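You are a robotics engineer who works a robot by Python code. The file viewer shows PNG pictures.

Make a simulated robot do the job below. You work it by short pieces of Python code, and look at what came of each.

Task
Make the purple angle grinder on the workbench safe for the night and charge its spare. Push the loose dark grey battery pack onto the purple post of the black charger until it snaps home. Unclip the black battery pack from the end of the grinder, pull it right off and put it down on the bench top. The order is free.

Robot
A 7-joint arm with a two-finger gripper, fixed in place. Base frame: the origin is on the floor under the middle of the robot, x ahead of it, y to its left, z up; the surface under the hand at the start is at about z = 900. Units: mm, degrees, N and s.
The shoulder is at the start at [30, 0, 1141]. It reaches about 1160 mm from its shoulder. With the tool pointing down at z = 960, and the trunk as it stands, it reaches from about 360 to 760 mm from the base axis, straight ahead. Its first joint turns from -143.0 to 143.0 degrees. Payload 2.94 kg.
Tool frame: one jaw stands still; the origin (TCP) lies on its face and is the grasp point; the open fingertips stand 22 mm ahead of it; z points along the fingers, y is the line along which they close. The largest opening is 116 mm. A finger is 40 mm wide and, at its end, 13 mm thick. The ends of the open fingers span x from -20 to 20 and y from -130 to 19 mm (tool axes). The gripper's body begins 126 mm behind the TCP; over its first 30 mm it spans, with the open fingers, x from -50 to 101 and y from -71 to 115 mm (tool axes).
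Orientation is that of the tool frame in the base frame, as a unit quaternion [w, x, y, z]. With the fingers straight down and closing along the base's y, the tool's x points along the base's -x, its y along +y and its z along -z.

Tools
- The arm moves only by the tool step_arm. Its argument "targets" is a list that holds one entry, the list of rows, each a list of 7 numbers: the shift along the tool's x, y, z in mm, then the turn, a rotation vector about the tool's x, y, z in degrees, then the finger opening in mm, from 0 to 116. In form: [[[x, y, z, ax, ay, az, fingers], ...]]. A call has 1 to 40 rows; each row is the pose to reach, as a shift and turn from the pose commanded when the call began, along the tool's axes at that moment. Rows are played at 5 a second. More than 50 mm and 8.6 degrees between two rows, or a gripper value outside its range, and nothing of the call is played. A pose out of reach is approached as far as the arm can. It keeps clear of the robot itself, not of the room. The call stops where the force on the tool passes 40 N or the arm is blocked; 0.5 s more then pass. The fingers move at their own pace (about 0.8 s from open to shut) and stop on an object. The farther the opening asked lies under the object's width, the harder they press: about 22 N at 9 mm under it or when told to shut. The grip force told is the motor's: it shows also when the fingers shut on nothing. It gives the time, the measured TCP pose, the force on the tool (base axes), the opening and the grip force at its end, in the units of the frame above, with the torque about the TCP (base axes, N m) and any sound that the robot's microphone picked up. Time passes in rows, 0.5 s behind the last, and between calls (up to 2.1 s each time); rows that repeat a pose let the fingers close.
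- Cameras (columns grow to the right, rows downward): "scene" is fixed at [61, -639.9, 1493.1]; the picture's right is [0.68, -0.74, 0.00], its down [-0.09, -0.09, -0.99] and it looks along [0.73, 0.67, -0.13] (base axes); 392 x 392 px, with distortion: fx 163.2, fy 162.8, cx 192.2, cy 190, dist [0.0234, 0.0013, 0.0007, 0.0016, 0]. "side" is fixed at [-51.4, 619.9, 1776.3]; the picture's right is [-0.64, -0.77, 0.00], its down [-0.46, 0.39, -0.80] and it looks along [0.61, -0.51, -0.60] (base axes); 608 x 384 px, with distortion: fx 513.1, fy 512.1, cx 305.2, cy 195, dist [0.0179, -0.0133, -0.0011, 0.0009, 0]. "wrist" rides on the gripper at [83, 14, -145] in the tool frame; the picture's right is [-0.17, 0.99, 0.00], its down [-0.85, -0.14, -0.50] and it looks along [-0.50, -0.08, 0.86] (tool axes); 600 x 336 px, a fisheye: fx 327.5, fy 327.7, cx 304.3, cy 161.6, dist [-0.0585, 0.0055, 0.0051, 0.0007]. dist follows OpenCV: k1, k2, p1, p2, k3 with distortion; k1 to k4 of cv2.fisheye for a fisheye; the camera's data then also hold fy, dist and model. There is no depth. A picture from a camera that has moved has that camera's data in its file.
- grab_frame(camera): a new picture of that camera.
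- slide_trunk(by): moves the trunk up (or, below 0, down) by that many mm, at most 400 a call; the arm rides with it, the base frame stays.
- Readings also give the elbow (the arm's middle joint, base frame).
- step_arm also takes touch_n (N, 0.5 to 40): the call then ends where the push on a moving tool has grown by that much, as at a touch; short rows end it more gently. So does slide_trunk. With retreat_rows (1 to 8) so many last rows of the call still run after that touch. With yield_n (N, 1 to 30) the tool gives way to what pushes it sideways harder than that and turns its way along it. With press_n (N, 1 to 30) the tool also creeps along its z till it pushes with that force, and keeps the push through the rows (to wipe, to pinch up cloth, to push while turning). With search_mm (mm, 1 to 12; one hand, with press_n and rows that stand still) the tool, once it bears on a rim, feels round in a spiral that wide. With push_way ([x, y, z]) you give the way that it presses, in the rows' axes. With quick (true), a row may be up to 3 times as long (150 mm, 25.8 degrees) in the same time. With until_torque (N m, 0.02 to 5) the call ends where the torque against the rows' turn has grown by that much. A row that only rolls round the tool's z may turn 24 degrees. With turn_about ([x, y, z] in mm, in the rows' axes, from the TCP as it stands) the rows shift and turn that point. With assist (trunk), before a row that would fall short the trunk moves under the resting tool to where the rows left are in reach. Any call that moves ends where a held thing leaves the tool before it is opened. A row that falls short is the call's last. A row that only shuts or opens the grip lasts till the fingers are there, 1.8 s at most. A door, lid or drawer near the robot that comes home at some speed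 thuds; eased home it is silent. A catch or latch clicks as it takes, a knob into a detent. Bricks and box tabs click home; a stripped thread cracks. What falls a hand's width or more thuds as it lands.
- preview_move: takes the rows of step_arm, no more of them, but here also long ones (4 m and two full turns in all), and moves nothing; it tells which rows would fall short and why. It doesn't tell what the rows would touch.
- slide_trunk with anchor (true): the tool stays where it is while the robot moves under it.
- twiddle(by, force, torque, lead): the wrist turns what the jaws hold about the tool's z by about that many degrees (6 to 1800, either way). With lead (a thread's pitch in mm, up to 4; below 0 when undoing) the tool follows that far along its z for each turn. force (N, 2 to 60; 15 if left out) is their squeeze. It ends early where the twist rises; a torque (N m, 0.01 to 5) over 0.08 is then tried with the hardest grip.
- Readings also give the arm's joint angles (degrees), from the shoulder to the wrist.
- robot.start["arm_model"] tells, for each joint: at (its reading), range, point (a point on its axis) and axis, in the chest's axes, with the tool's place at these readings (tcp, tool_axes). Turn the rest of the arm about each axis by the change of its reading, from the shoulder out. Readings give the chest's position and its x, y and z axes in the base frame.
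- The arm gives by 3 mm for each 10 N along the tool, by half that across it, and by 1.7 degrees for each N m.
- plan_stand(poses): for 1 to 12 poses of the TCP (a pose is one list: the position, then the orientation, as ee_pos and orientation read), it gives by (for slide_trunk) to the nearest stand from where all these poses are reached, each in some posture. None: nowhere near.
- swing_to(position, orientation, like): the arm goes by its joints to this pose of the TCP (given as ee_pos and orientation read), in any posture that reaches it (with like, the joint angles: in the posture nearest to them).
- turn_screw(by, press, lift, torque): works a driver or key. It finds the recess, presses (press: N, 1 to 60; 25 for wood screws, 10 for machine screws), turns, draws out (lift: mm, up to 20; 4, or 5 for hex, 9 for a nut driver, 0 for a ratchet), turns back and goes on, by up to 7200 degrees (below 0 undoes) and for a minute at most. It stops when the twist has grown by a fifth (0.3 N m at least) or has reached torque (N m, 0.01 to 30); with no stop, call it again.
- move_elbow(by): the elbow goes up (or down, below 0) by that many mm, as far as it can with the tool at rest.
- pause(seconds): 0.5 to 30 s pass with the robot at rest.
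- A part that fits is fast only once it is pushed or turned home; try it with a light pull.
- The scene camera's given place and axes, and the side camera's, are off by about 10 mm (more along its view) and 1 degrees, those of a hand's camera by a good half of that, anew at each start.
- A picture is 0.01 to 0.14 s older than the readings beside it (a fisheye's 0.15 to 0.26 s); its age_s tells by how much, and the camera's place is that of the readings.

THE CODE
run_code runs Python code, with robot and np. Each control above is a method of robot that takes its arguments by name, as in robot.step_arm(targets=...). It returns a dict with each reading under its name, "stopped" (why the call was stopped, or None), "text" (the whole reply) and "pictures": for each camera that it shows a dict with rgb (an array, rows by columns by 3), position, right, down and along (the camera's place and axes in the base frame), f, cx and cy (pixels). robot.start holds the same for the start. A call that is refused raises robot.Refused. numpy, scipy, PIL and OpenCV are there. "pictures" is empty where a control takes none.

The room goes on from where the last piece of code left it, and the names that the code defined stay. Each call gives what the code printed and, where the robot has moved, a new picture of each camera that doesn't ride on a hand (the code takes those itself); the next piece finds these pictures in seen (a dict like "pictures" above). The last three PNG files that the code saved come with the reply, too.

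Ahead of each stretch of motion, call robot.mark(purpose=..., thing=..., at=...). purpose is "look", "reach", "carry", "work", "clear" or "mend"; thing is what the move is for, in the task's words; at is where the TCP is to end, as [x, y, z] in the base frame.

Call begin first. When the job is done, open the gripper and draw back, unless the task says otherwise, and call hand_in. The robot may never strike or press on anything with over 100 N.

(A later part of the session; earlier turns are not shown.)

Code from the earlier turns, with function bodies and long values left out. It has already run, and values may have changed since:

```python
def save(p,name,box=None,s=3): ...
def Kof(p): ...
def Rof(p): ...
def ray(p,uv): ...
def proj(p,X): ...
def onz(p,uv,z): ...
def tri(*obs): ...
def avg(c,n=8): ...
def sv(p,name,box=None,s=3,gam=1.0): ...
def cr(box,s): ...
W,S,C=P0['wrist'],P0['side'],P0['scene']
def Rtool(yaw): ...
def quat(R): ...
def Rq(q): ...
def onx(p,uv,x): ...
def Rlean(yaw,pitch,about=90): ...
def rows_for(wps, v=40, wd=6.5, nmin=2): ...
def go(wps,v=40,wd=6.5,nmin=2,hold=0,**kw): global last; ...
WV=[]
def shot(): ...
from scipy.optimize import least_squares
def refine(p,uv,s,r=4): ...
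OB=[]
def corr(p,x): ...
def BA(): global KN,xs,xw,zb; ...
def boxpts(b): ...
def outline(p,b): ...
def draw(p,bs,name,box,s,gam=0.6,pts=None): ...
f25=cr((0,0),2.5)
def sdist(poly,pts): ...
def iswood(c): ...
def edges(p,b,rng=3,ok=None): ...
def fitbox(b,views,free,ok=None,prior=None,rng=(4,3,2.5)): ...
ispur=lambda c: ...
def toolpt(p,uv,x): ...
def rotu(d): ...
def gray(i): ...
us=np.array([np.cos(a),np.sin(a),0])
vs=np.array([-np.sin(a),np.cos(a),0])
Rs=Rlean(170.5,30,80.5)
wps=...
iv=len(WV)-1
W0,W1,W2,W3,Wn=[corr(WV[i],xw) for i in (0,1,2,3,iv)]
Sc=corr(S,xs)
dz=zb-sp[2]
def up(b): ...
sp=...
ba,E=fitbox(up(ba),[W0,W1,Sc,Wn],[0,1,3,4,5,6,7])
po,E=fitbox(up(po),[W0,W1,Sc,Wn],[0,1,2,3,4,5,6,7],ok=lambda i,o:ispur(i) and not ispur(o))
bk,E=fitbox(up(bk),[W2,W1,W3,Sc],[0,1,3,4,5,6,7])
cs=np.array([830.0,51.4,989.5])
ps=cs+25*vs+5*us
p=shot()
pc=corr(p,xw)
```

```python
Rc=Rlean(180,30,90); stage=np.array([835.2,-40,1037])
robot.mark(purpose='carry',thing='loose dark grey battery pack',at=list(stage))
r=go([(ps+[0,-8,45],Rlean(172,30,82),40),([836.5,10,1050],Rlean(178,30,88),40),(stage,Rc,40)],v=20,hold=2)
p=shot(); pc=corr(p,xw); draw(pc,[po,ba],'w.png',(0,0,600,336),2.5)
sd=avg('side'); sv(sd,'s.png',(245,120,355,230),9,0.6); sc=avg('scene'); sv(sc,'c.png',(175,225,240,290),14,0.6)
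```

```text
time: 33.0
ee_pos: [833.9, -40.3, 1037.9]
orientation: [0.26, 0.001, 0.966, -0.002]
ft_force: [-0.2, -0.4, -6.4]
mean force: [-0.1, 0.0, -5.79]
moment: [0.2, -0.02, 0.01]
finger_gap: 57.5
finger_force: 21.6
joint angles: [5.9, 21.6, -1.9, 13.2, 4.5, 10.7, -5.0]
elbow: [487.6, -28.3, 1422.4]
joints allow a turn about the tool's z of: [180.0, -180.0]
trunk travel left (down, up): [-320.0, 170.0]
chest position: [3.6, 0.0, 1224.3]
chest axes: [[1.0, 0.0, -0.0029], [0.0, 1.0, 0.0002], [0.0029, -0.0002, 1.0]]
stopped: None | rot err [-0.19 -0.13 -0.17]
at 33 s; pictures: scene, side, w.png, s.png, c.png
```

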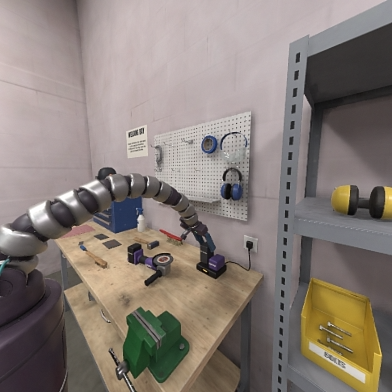

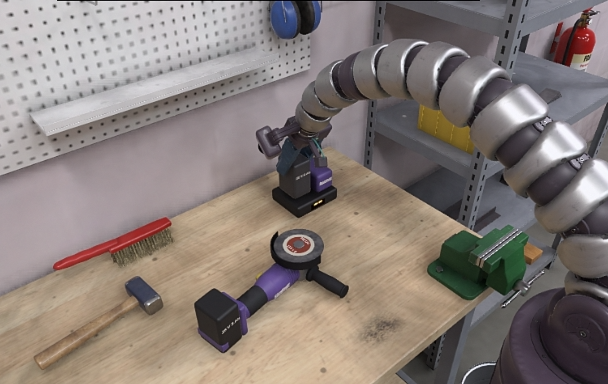

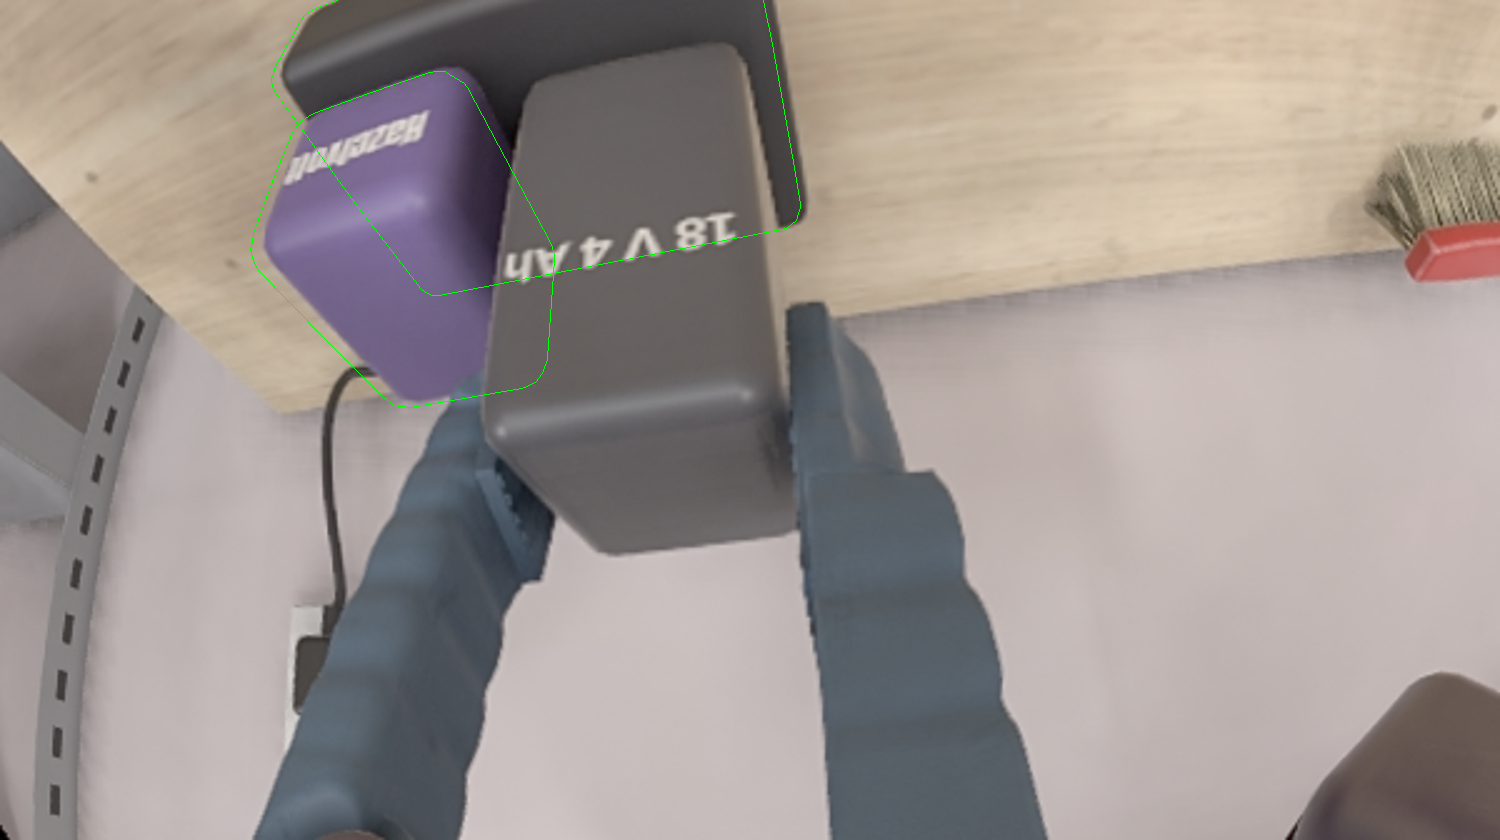

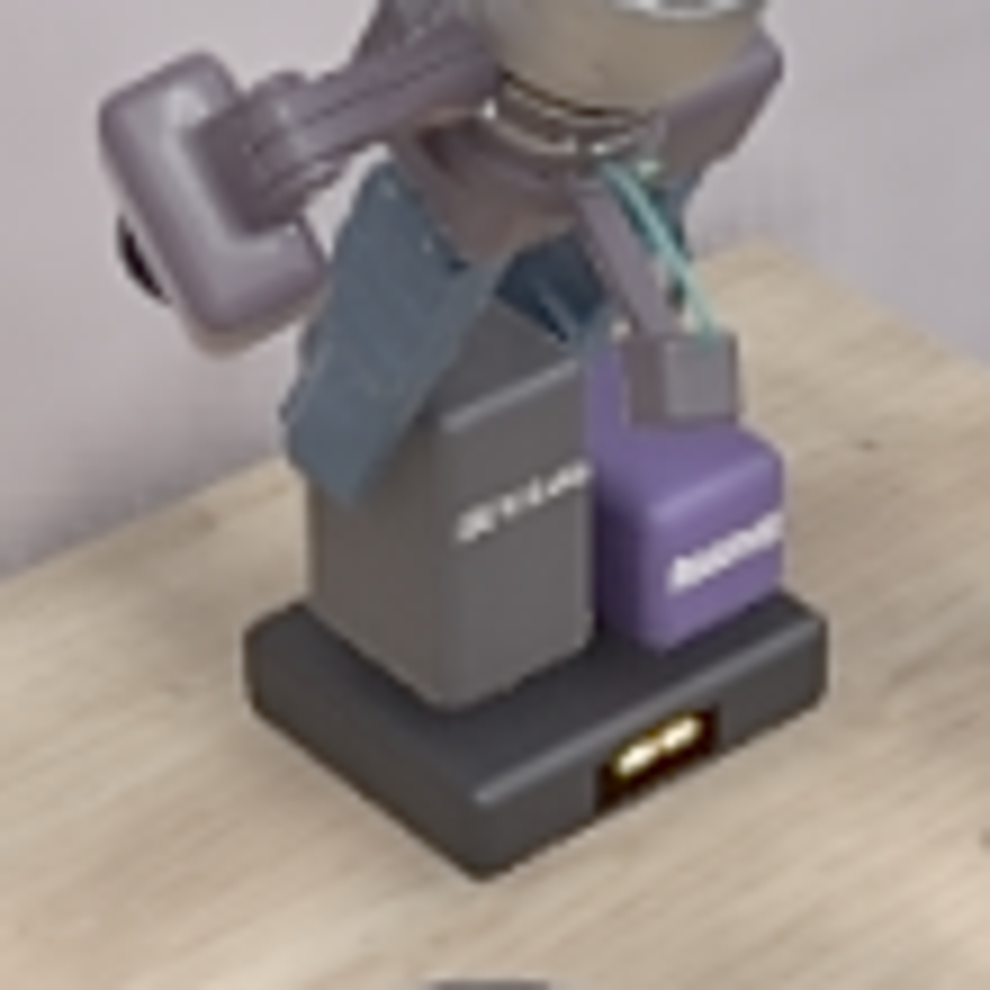

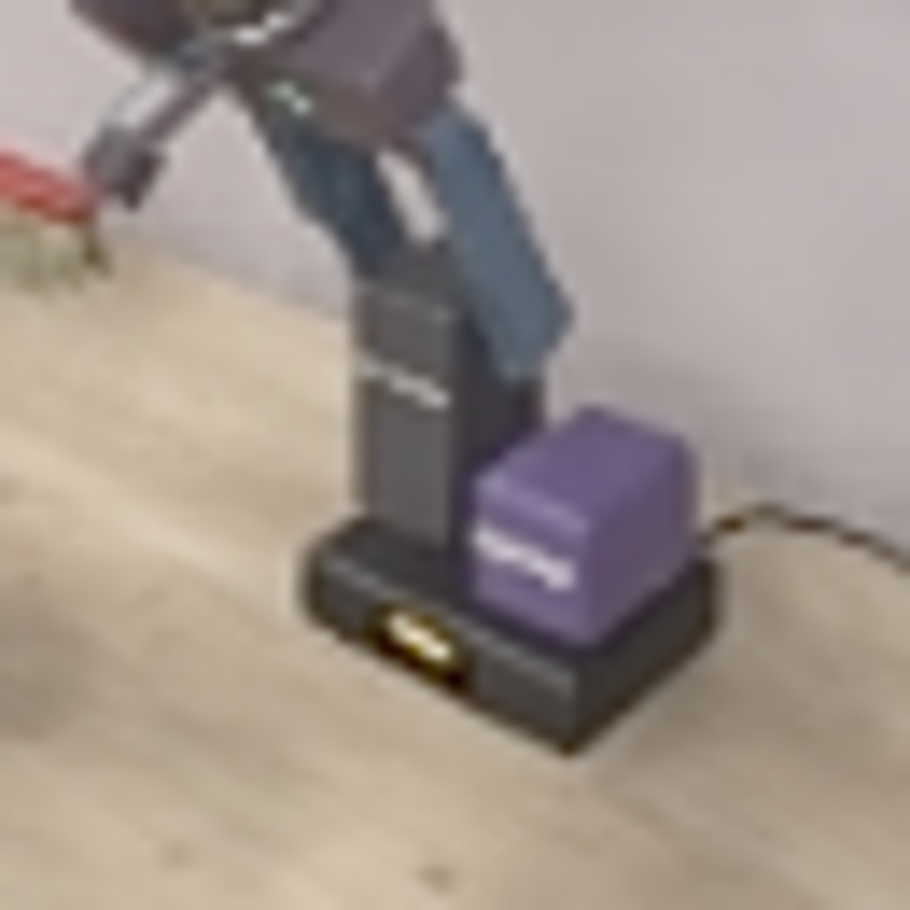

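```python
ic=len(WV)-1
okp=lambda i,o:ispur(i) and not ispur(o)
okg=lambda i,o:i.max()<125 and abs(i[2]-i[1])<10 and (np.abs(o-i).max()>22) and not (o[2]>o[0]+12 and o[1]>o[0]+5)
def fitcam(p,items,rng=(7,4,2.5)):
    x=np.zeros(6)
    for rg in rng:
        E=[edges(corr(p,x),b,rg,ok) for b,ok in items]
        so=least_squares(lambda x:np.concatenate([sdist(outline(corr(p,x),b),e) for (b,ok),e in zip(items,E) if len(e)]+[x[:3]*.1,x[3:]*1.5]),x,loss='soft_l1',f_scale=.3); x=so.x
    print('cam',x,[len(e) for e in E],np.median(np.abs(so.fun))); return corr(p,x)
pcc=fitcam(pc,[(po,okp),(ba,None)])
Sd=corr(sd,xs)
h=np.r_[sp,0,0]; h[:4]=[830,-70,943,0]
h1,E=fitbox(h,[pcc,Sd],[0,1,2,3,8,9],ok=okg,rng=(6,4,2.5))
h2,_=fitbox(h1,[pcc],[0,1,2,3,8,9],ok=okg,rng=(3,2.5))
draw(pcc,[po,ba,h1],'w.png',(80,0,380,250),4,pts=E[0]); draw(Sd,[po,ba,h1],'s.png',(245,120,355,230),9,pts=E[1])
```

```text
cam [-4.69  1.79 -2.27  0.06 -0.39 -0.23] [86, 59] 0.19543372693029237
[829.66 -70.22 946.17  -0.57  73.25  57.28 108.44   8.33   0.09  -0.24] n [137, 34] med 0.35
[829.54 -70.22 946.23  -0.75  73.25  57.28 108.44   8.33   0.11  -0.27] n [142] med 0.3
at 33 s; pictures: w.png, s.png
```

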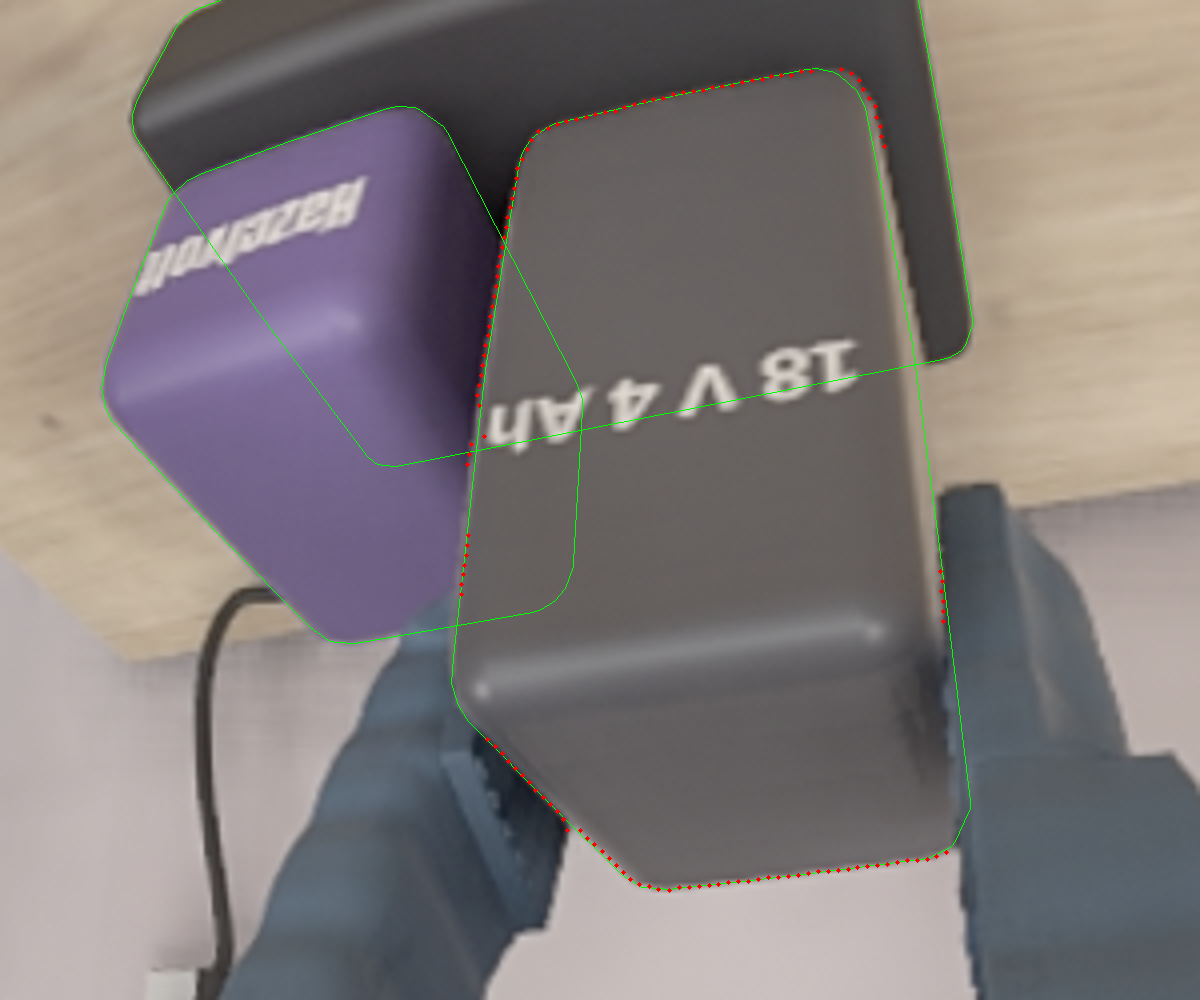

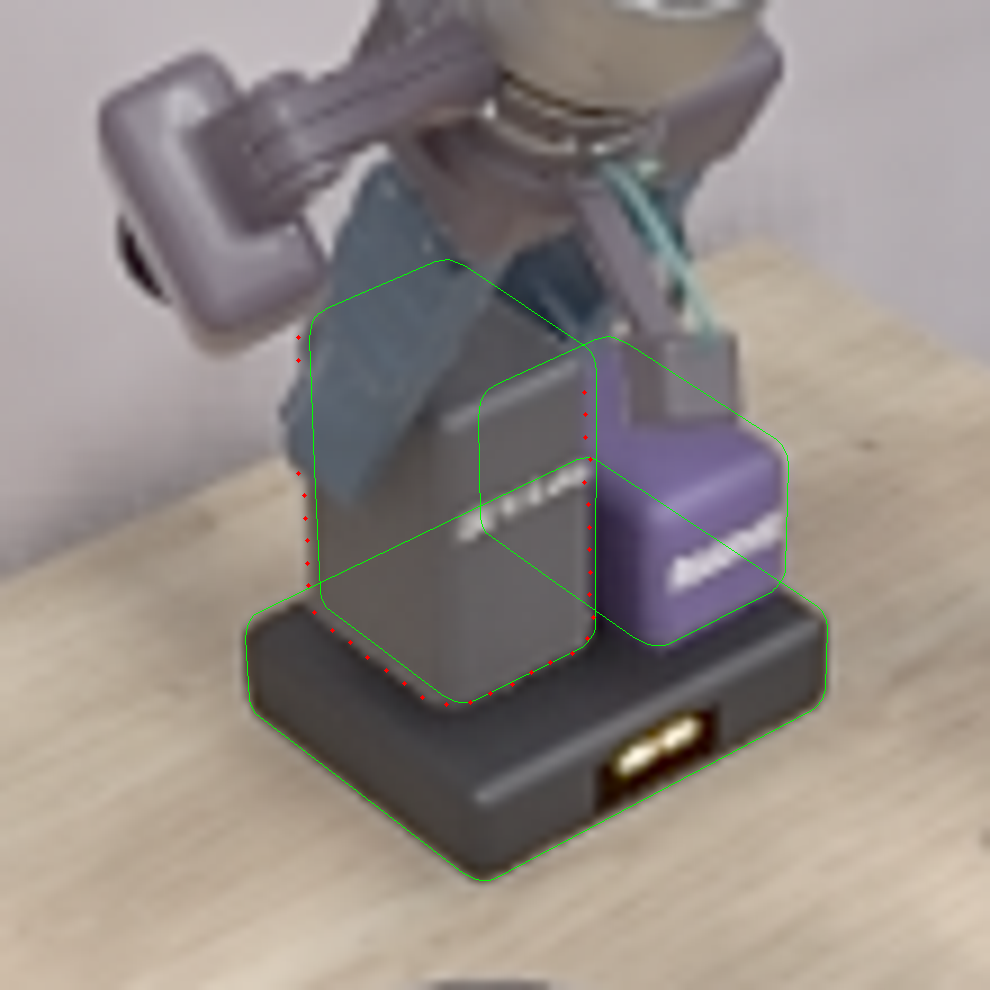

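```python
robot.mark(purpose='work',thing='loose dark grey battery pack',at=list(stage+[0,-17,-6.5]))
r=go([(stage+[0,-3,-6.5],Rc,40)],v=4,hold=1)
r=go([(stage+[0,-17,-6.5],Rc,40)],v=2.5,hold=2,touch_n=25)
p=shot(); pc=corr(p,xw); draw(pc,[po,ba],'w.png',(0,0,600,336),2.5)
sd=avg('side'); draw(corr(sd,xs),[po,ba],'s.png',(245,120,355,230),9)
```

```text
time: 33.8
ee_pos: [833.9, -41.5, 1030.9]
orientation: [0.26, 0.001, 0.965, -0.002]
ft_force: [0.2, -0.2, -6.0]
moment: [0.13, 0.0, 0.03]
finger_gap: 57.5
finger_force: 21.6
joint angles: [5.9, 21.7, -1.8, 13.3, 4.7, 10.4, -5.6]
elbow: [488.9, -30.0, 1417.3]
joints allow a turn about the tool's z of: [180.0, -180.0]
trunk travel left (down, up): [-320.0, 170.0]
chest position: [3.7, -0.1, 1224.2]
chest axes: [[1.0, 0.0, -0.0029], [0.0, 1.0, 0.0003], [0.0029, -0.0003, 1.0]]
stopped: None | rot err [-0.19 -0.16 -0.17]
time: 35.8
ee_pos: [834.8, -54.2, 1032.1]
orientation: [0.257, 0.0, 0.966, 0.007]
ft_force: [-0.3, 5.3, -5.1]
mean force: [-1.8, 4.52, -6.06]
moment: [0.65, 0.06, -0.02]
finger_gap: 57.5
finger_force: 21.3
joint angles: [6.1, 21.9, -0.7, 13.0, 6.8, 10.8, -9.5]
elbow: [488.9, -41.7, 1417.8]
joints allow a turn about the tool's z of: [180.0, -180.0]
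trunk travel left (down, up): [-320.0, 170.0]
chest position: [3.2, 0.9, 1225.0]
chest axes: [[1.0, 0.0003, -0.0029], [-0.0003, 1.0, -0.0003], [0.0029, 0.0003, 1.0]]
stopped: None | rot err [0.78 0.2  0.21]
at 36 s; pictures: scene, side, w.png, s.png
```

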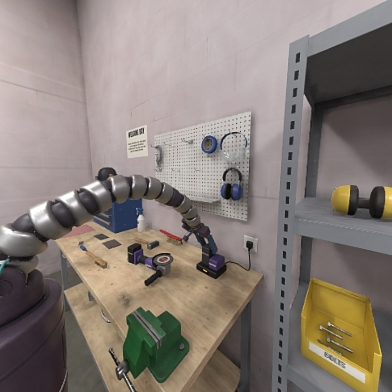

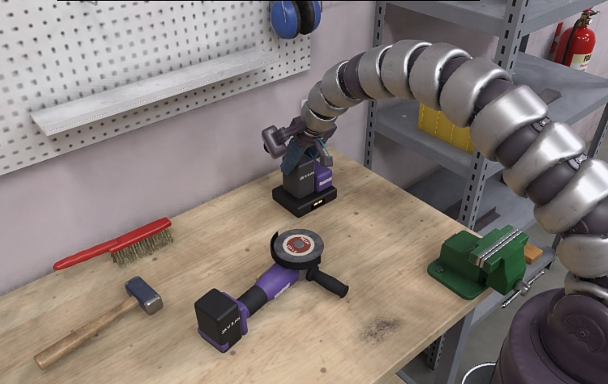

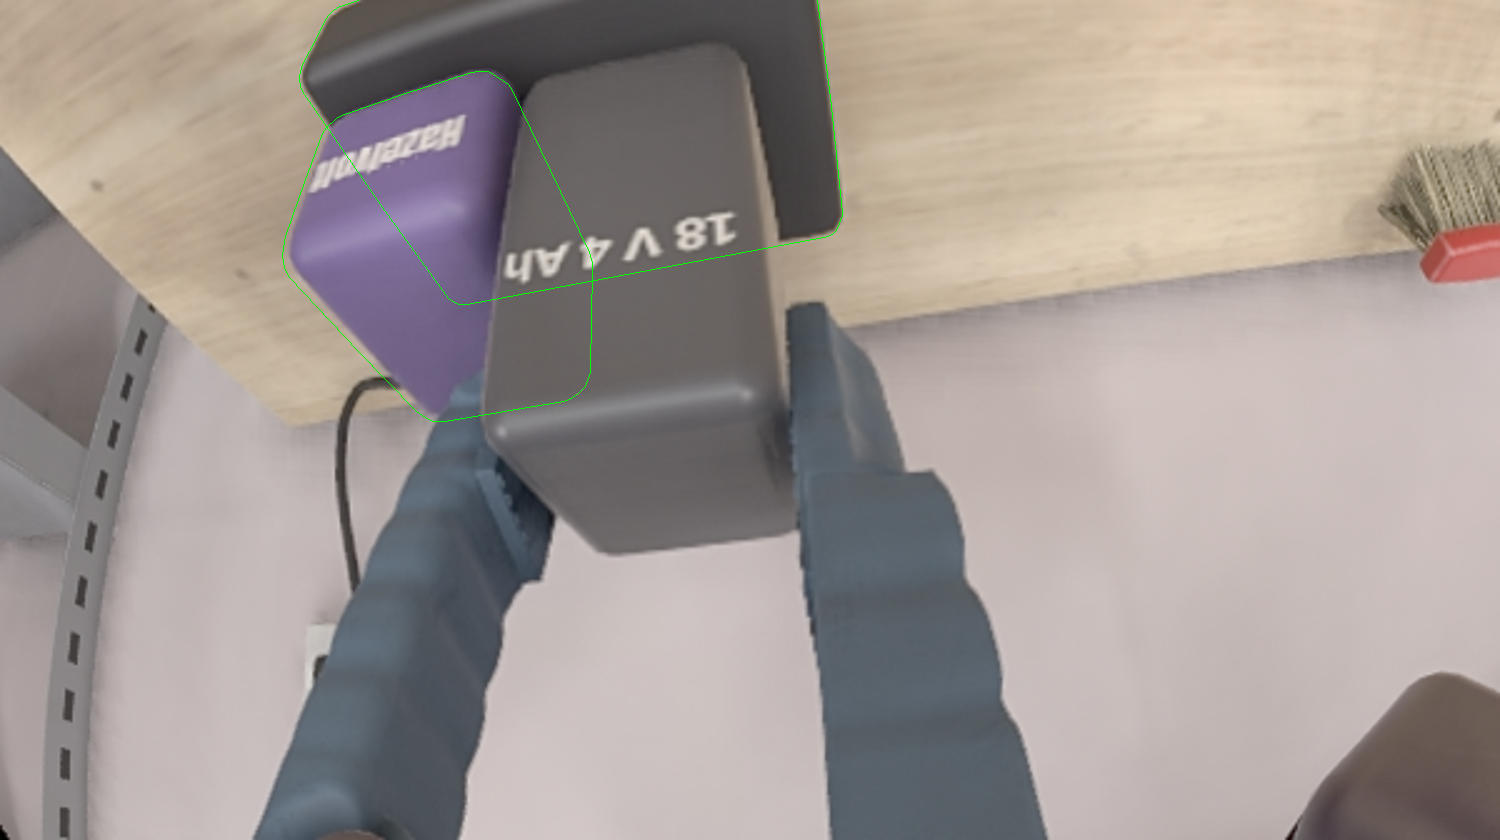

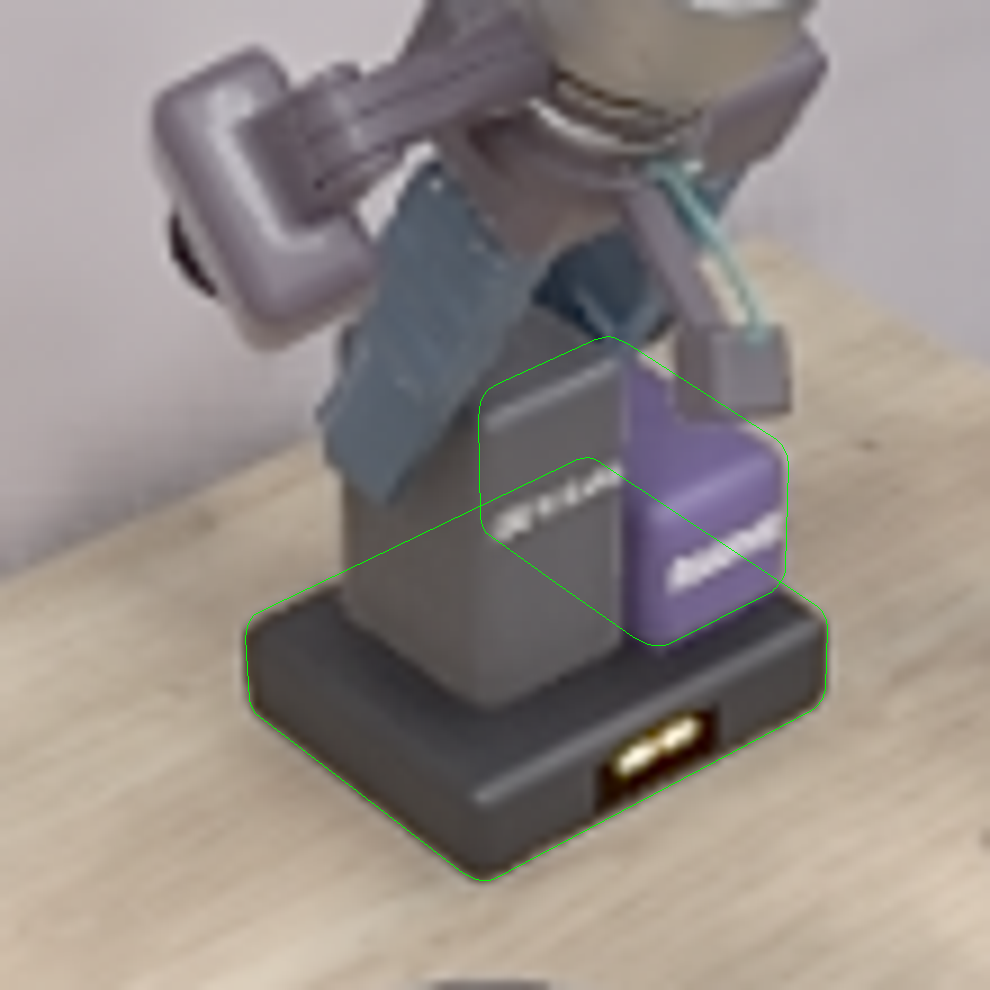

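```python
robot.mark(purpose='work',thing='loose dark grey battery pack',at=list(stage+[0,-23,-8]))
r=go([(stage+[0,-23,-8],Rc,40)],v=2,hold=2,touch_n=25)
p=shot(); pc=corr(p,xw); draw(pc,[po,ba],'w.png',(0,0,600,336),2.5)
sd=avg('side'); draw(corr(sd,xs),[po,ba],'s.png',(245,120,355,230),9)
```

```text
time: 37.2
ee_pos: [833.2, -58.6, 1030.9]
orientation: [0.259, 0.0, 0.966, 0.007]
ft_force: [-1.6, 7.8, -4.4]
mean force: [-0.51, 7.18, -4.37]
moment: [0.68, 0.03, -0.1]
finger_gap: 57.5
finger_force: 21.7
joint angles: [6.3, 22.0, -0.4, 13.0, 7.1, 10.8, -10.3]
elbow: [487.5, -44.4, 1420.1]
joints allow a turn about the tool's z of: [190.0, -180.0]
trunk travel left (down, up): [-320.0, 170.0]
chest position: [3.1, 1.2, 1225.1]
chest axes: [[1.0, 0.0001, -0.0027], [-0.0001, 1.0, -0.0006], [0.0027, 0.0006, 1.0]]
stopped: None | rot err [ 0.77 -0.02  0.21]
at 37 s; pictures: scene, side, w.png, s.png
```

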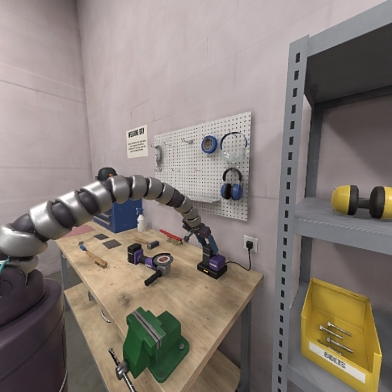

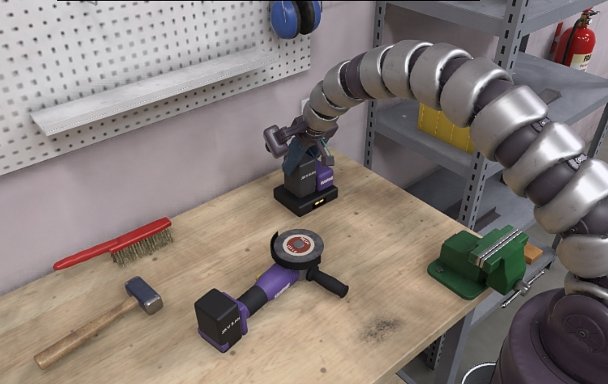

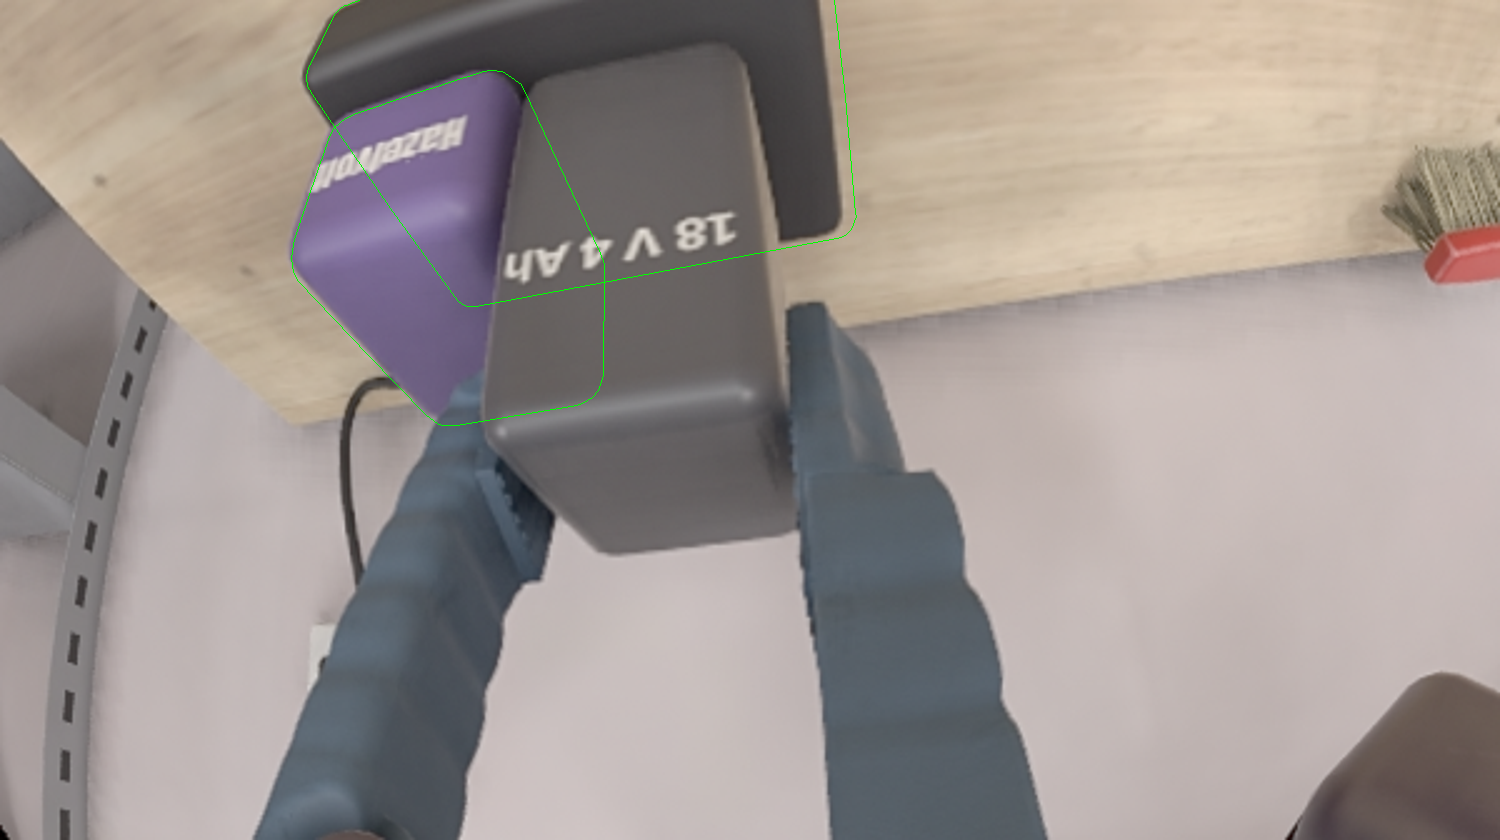

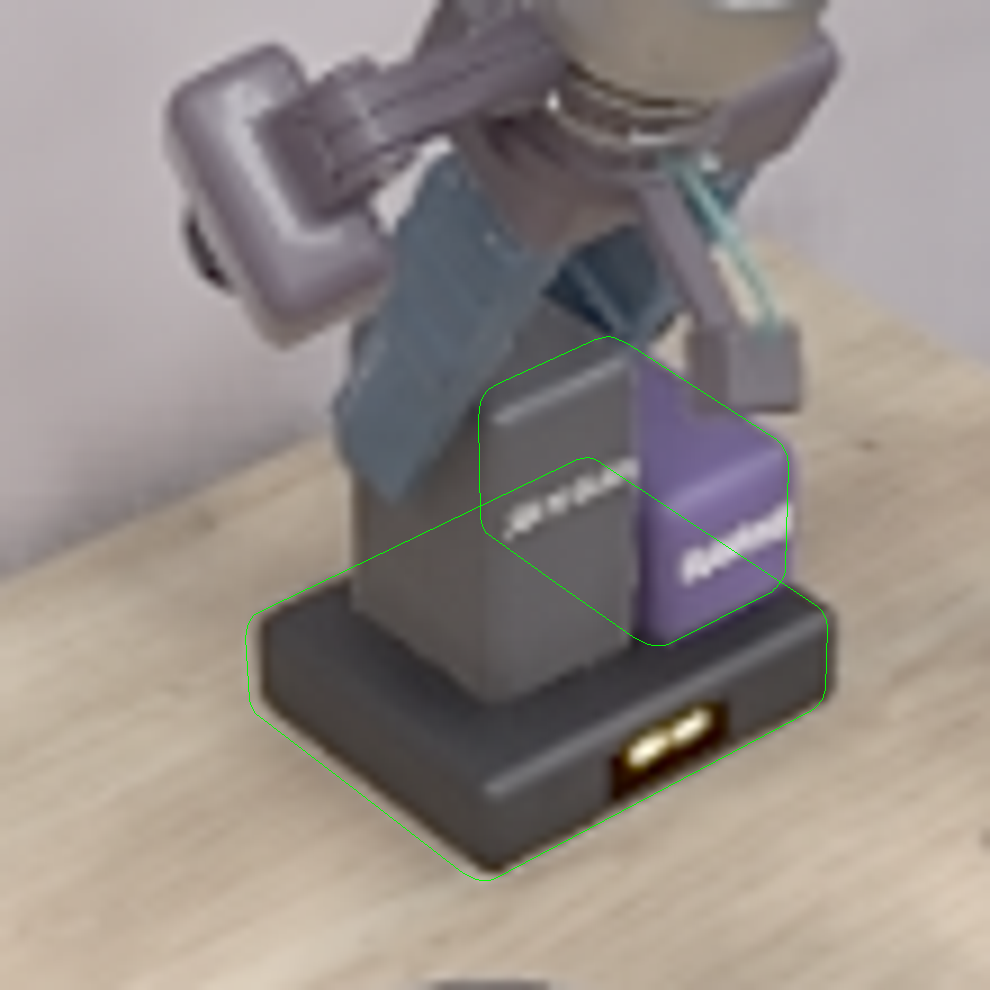

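```python
print(r.keys())
def rel(i,h0):
    pcc=fitcam(corr(corr(WV[i],xw),np.array([-4.69-(4 if i>ic+1 else 0),1.79,-2.27,0.06,-0.39,-0.23])),[(po,okp),(ba,None)])
    h,E=fitbox(h0,[pcc],[0,1,2,3,8,9],ok=okg,rng=(6,4,2.5)); return pcc,h,E
h0=h1.copy(); h0[1]=-82; h0[2]=939
for i in (ic+1,ic+2): pcc,h,E=rel(i,h0)
draw(pcc,[po,ba,h],'w.png',(100,0,350,200),5)
sv(WV[-1],'c.png',(150,0,260,150),8,0.45)
sc=avg('scene'); sv(sc,'s.png',(185,235,235,285),18,0.6)
```

```text
dict_keys(['stopped', 'text', 'time', 'ee_pos', 'orientation', 'ft_force', 'mean force', 'moment', 'finger_gap', 'finger_force', 'joint angles', 'elbow', "joints allow a turn about the tool's z of", 'trunk travel left (down, up)', 'chest position', 'chest axes', 'pictures'])
cam [ 3.71  1.07 -0.03 -0.26  0.35 -0.27] [82, 68] 0.20716597131089928
[830.12 -82.26 939.94  -0.5   73.25  57.28 108.44   8.33   1.07   0.36] n [125] med 0.3
cam [ 9.4   1.7  -1.86 -0.33 -0.24 -0.05] [79, 57] 0.2380558198689357
[829.41 -82.7  939.16   1.05  73.25  57.28 108.44   8.33   1.82  -1.06] n [118] med 0.32
at 37 s; pictures: w.png, c.png, s.png
```

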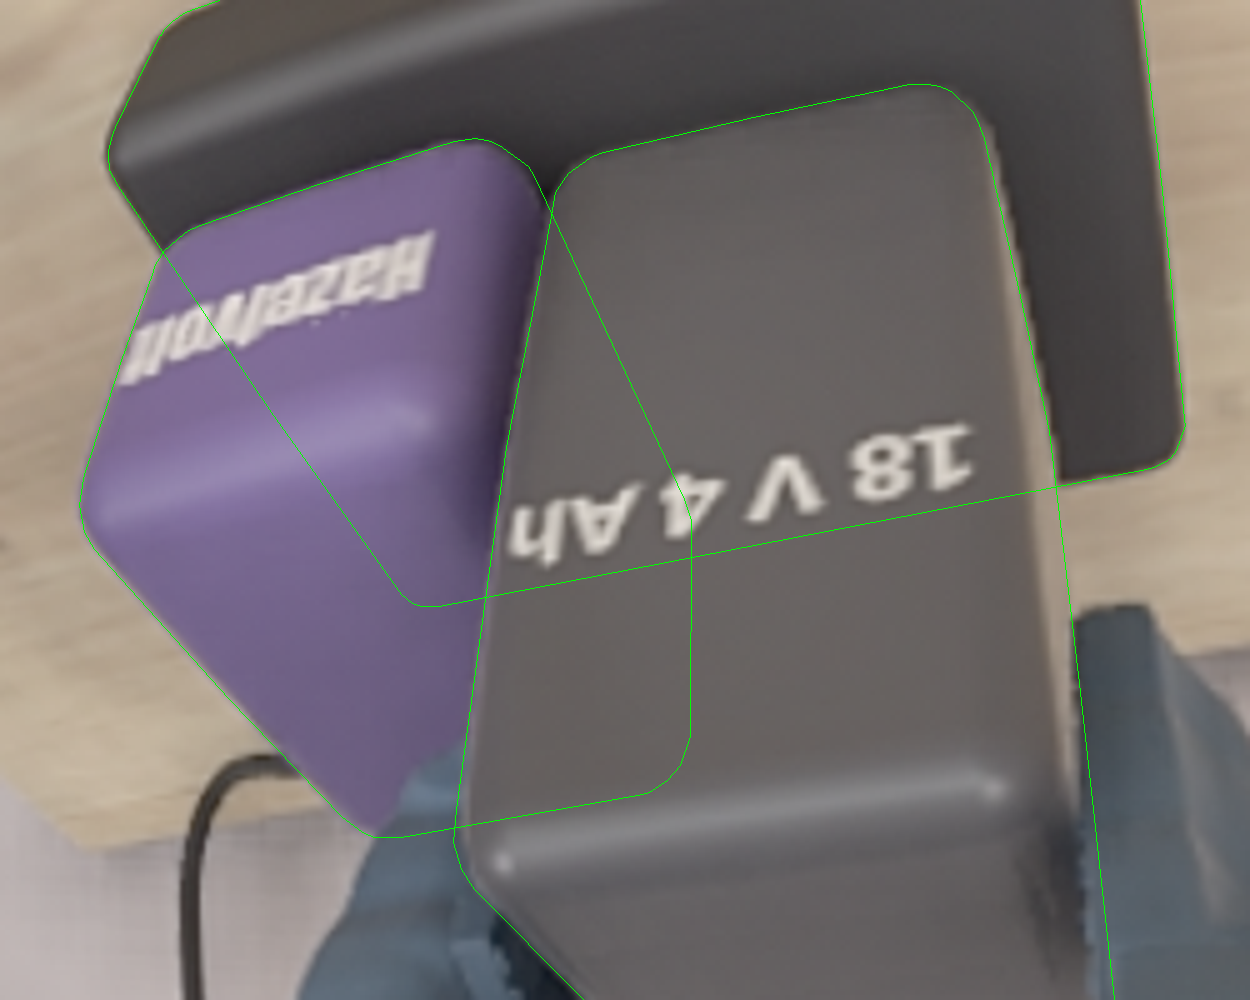

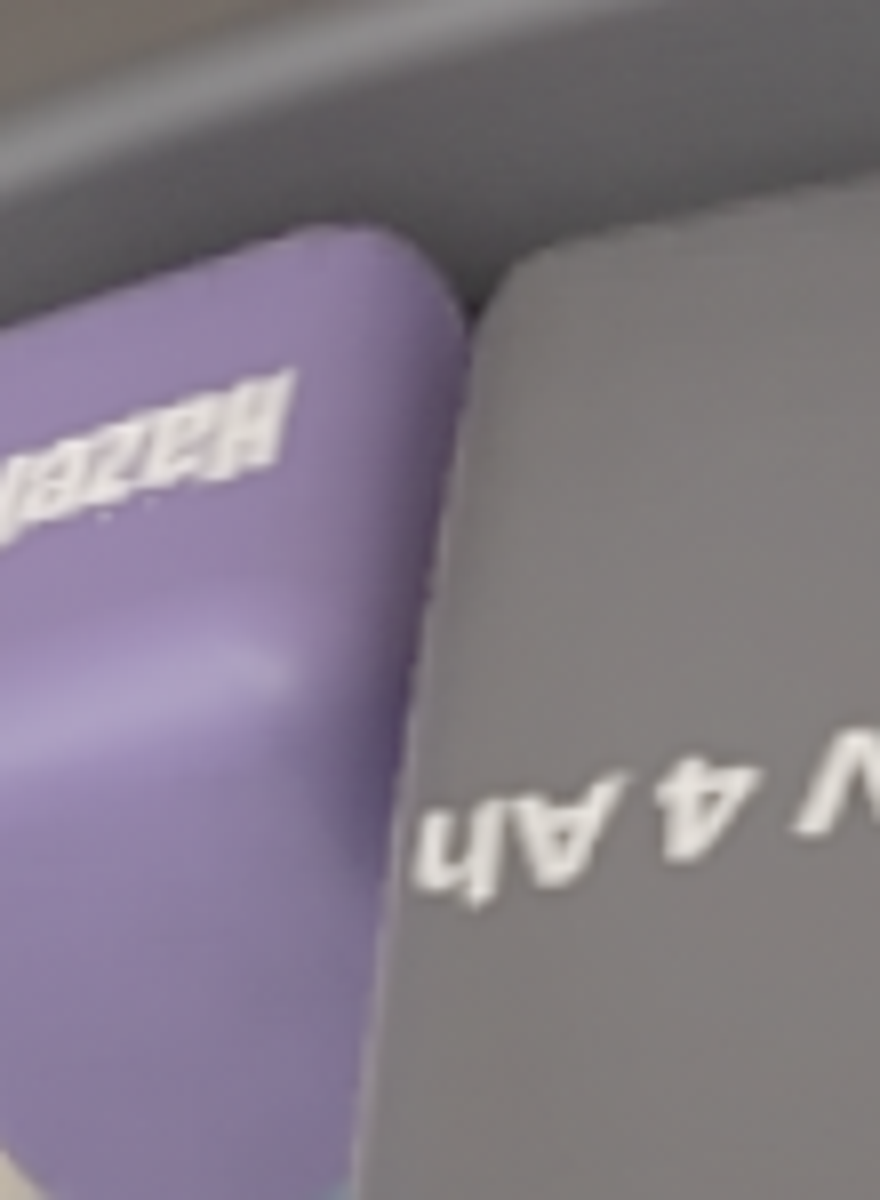

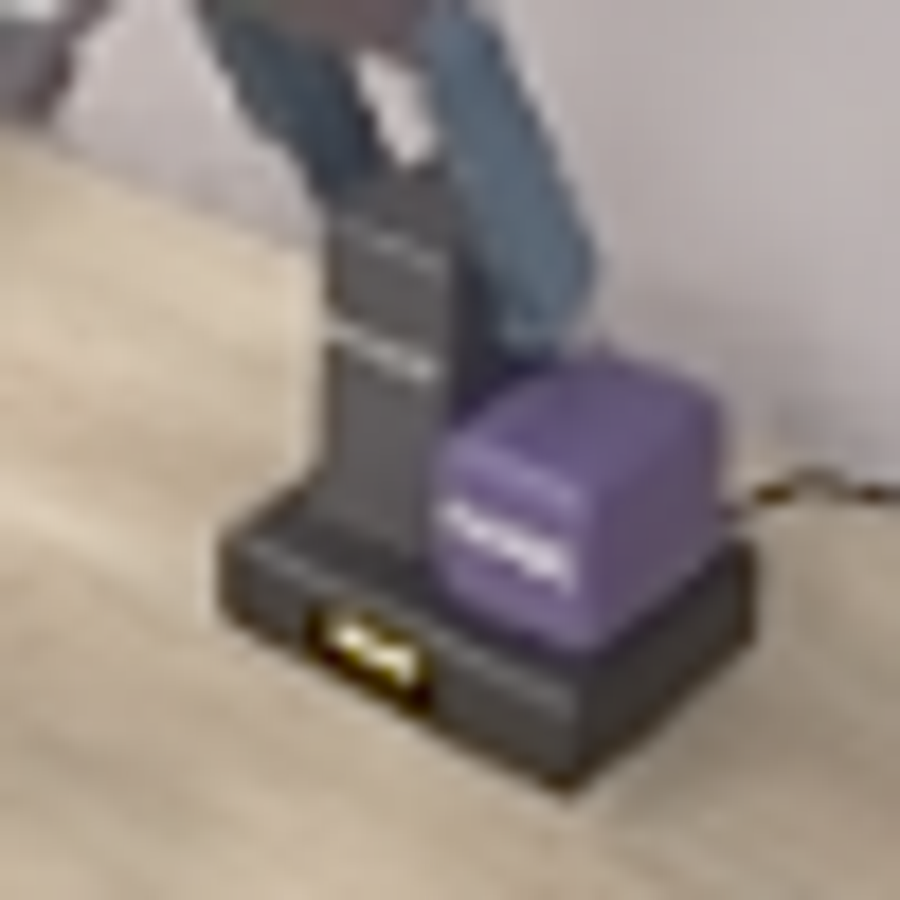

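```python
robot.mark(purpose='work',thing='loose dark grey battery pack',at=list(stage+[0,-22,-10]))
r=go([(stage+[0,-22,-19],Rc,40)],v=2.5,hold=2,touch_n=32)
p=shot(); pc=corr(p,xw); draw(pc,[po,ba],'w.png',(0,0,600,336),2.5)
sd=avg('side'); draw(corr(sd,xs),[po,ba],'s.png',(245,120,355,230),9)
```

```text
time: 39.0
ee_pos: [835.3, -57.2, 1028.8]
orientation: [0.258, 0.0, 0.966, -0.001]
ft_force: [-3.7, 8.8, 12.3]
mean force: [-3.89, 8.58, 11.67]
moment: [0.26, 0.26, -0.23]
finger_gap: 57.5
finger_force: 21.6
joint angles: [6.5, 22.2, -1.0, 12.8, 5.6, 10.8, -8.4]
elbow: [489.7, -43.7, 1411.4]
joints allow a turn about the tool's z of: [190.0, -180.0]
trunk travel left (down, up): [-320.0, 170.0]
chest position: [2.4, 0.3, 1225.0]
chest axes: [[1.0, 0.0001, -0.0011], [-0.0001, 1.0, -0.0008], [0.0011, 0.0008, 1.0]]
heard: snap
stopped: None | rot err [-0.11  0.09 -0.03]
at 39 s; pictures: scene, side, w.png, s.png
```

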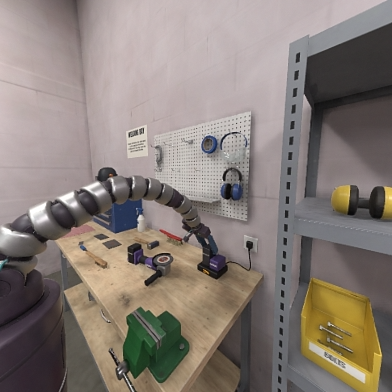

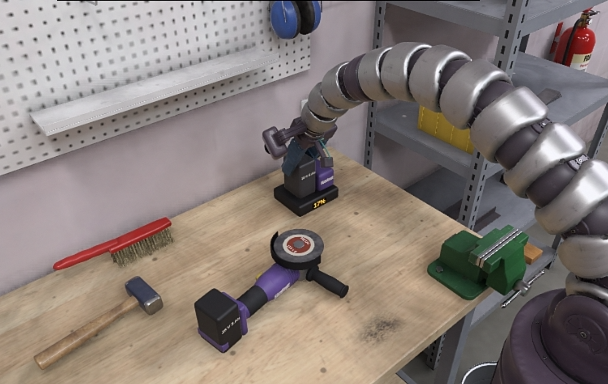

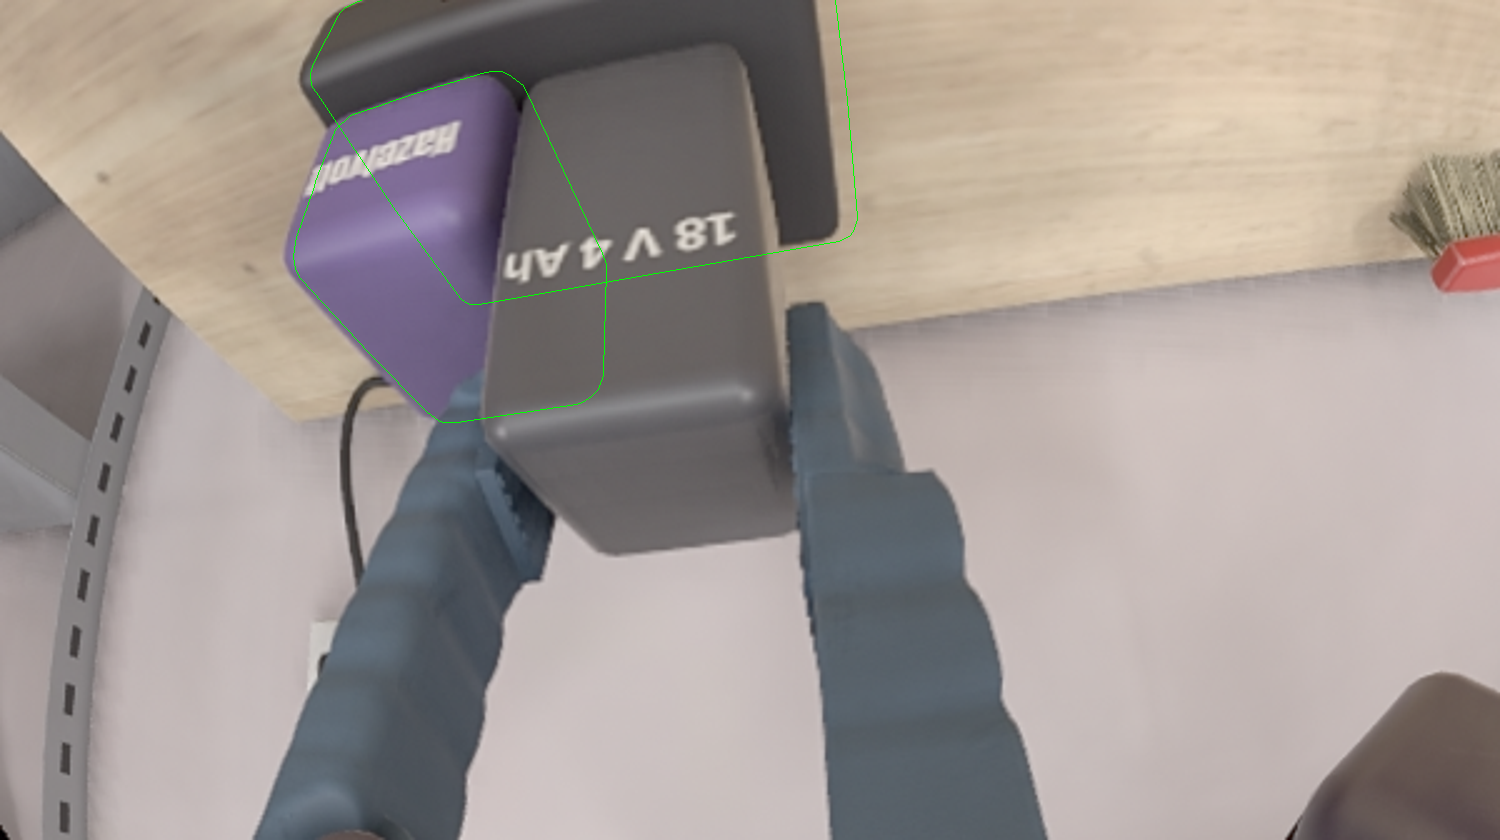

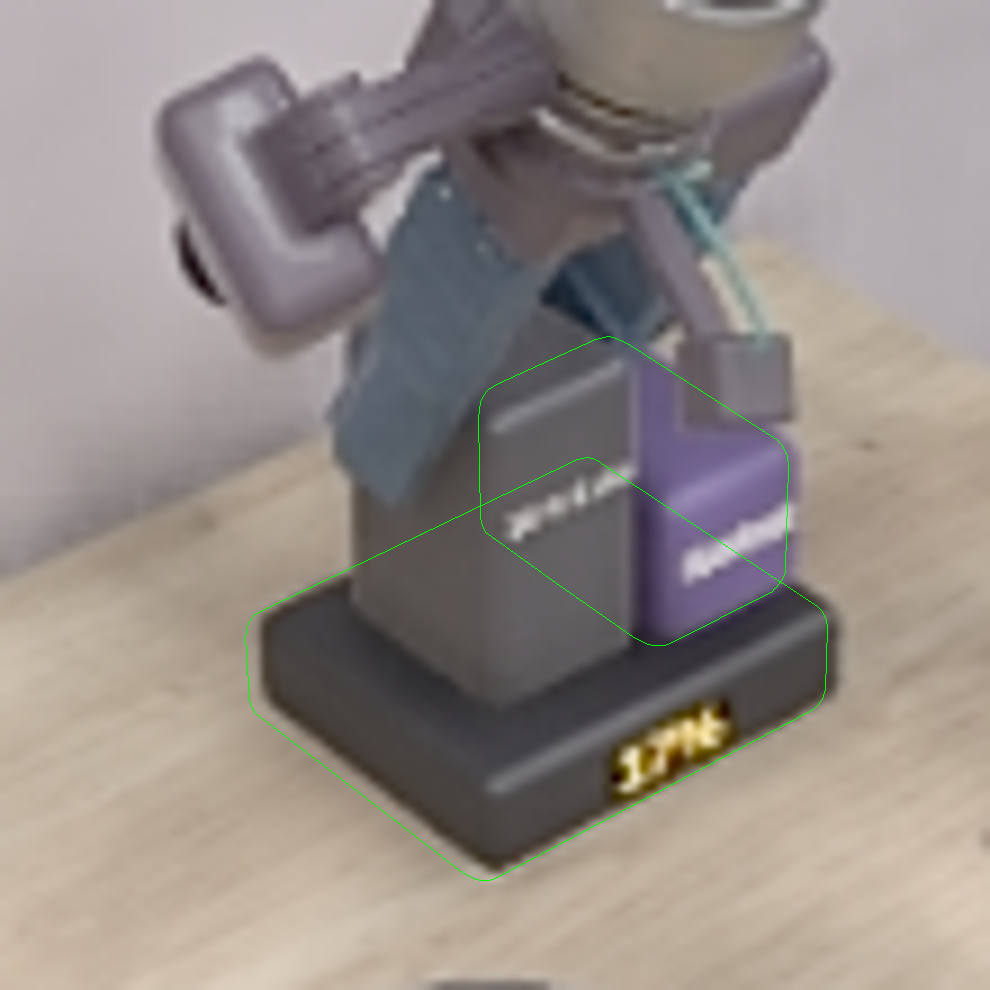

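```python
robot.mark(purpose='work',thing='loose dark grey battery pack',at=list(stage+[0,-17,-7]))
r=go([(stage+[0,-17,-7],Rc,40)],v=5,hold=2)
sd=avg('side'); draw(corr(sd,xs),[],'s.png',(245,120,355,230),7)
Sd=corr(sd,xs)
b0,_=fitbox(bk,[Sc],[0,1,3]); b1,E=fitbox(bk,[Sd],[0,1,3])
```

```text
time: 40.3
ee_pos: [835.3, -57.5, 1029.1]
orientation: [0.26, 0.0, 0.966, 0.001]
ft_force: [-2.7, -0.5, -12.8]
mean force: [-1.01, -0.2, -10.55]
moment: [0.29, -0.04, -0.17]
finger_gap: 57.5
finger_force: 22.0
joint angles: [6.4, 21.9, -1.0, 13.1, 5.9, 10.6, -8.6]
elbow: [489.6, -43.5, 1414.7]
joints allow a turn about the tool's z of: [190.0, -180.0]
trunk travel left (down, up): [-320.0, 170.0]
chest position: [4.6, -0.1, 1225.2]
chest axes: [[1.0, -0.0003, -0.0033], [0.0003, 1.0, 0.0005], [0.0033, -0.0005, 1.0]]
stopped: None | rot err [ 0.11 -0.13  0.03]
[574.96 330.69 898.09  13.16  74.78  58.8  109.04   8.23] n [40] med 0.12
[576.49 333.11 898.09  12.6   74.78  58.8  109.04   8.23] n [40] med 0.18
at 40 s; pictures: scene, side, s.png
```

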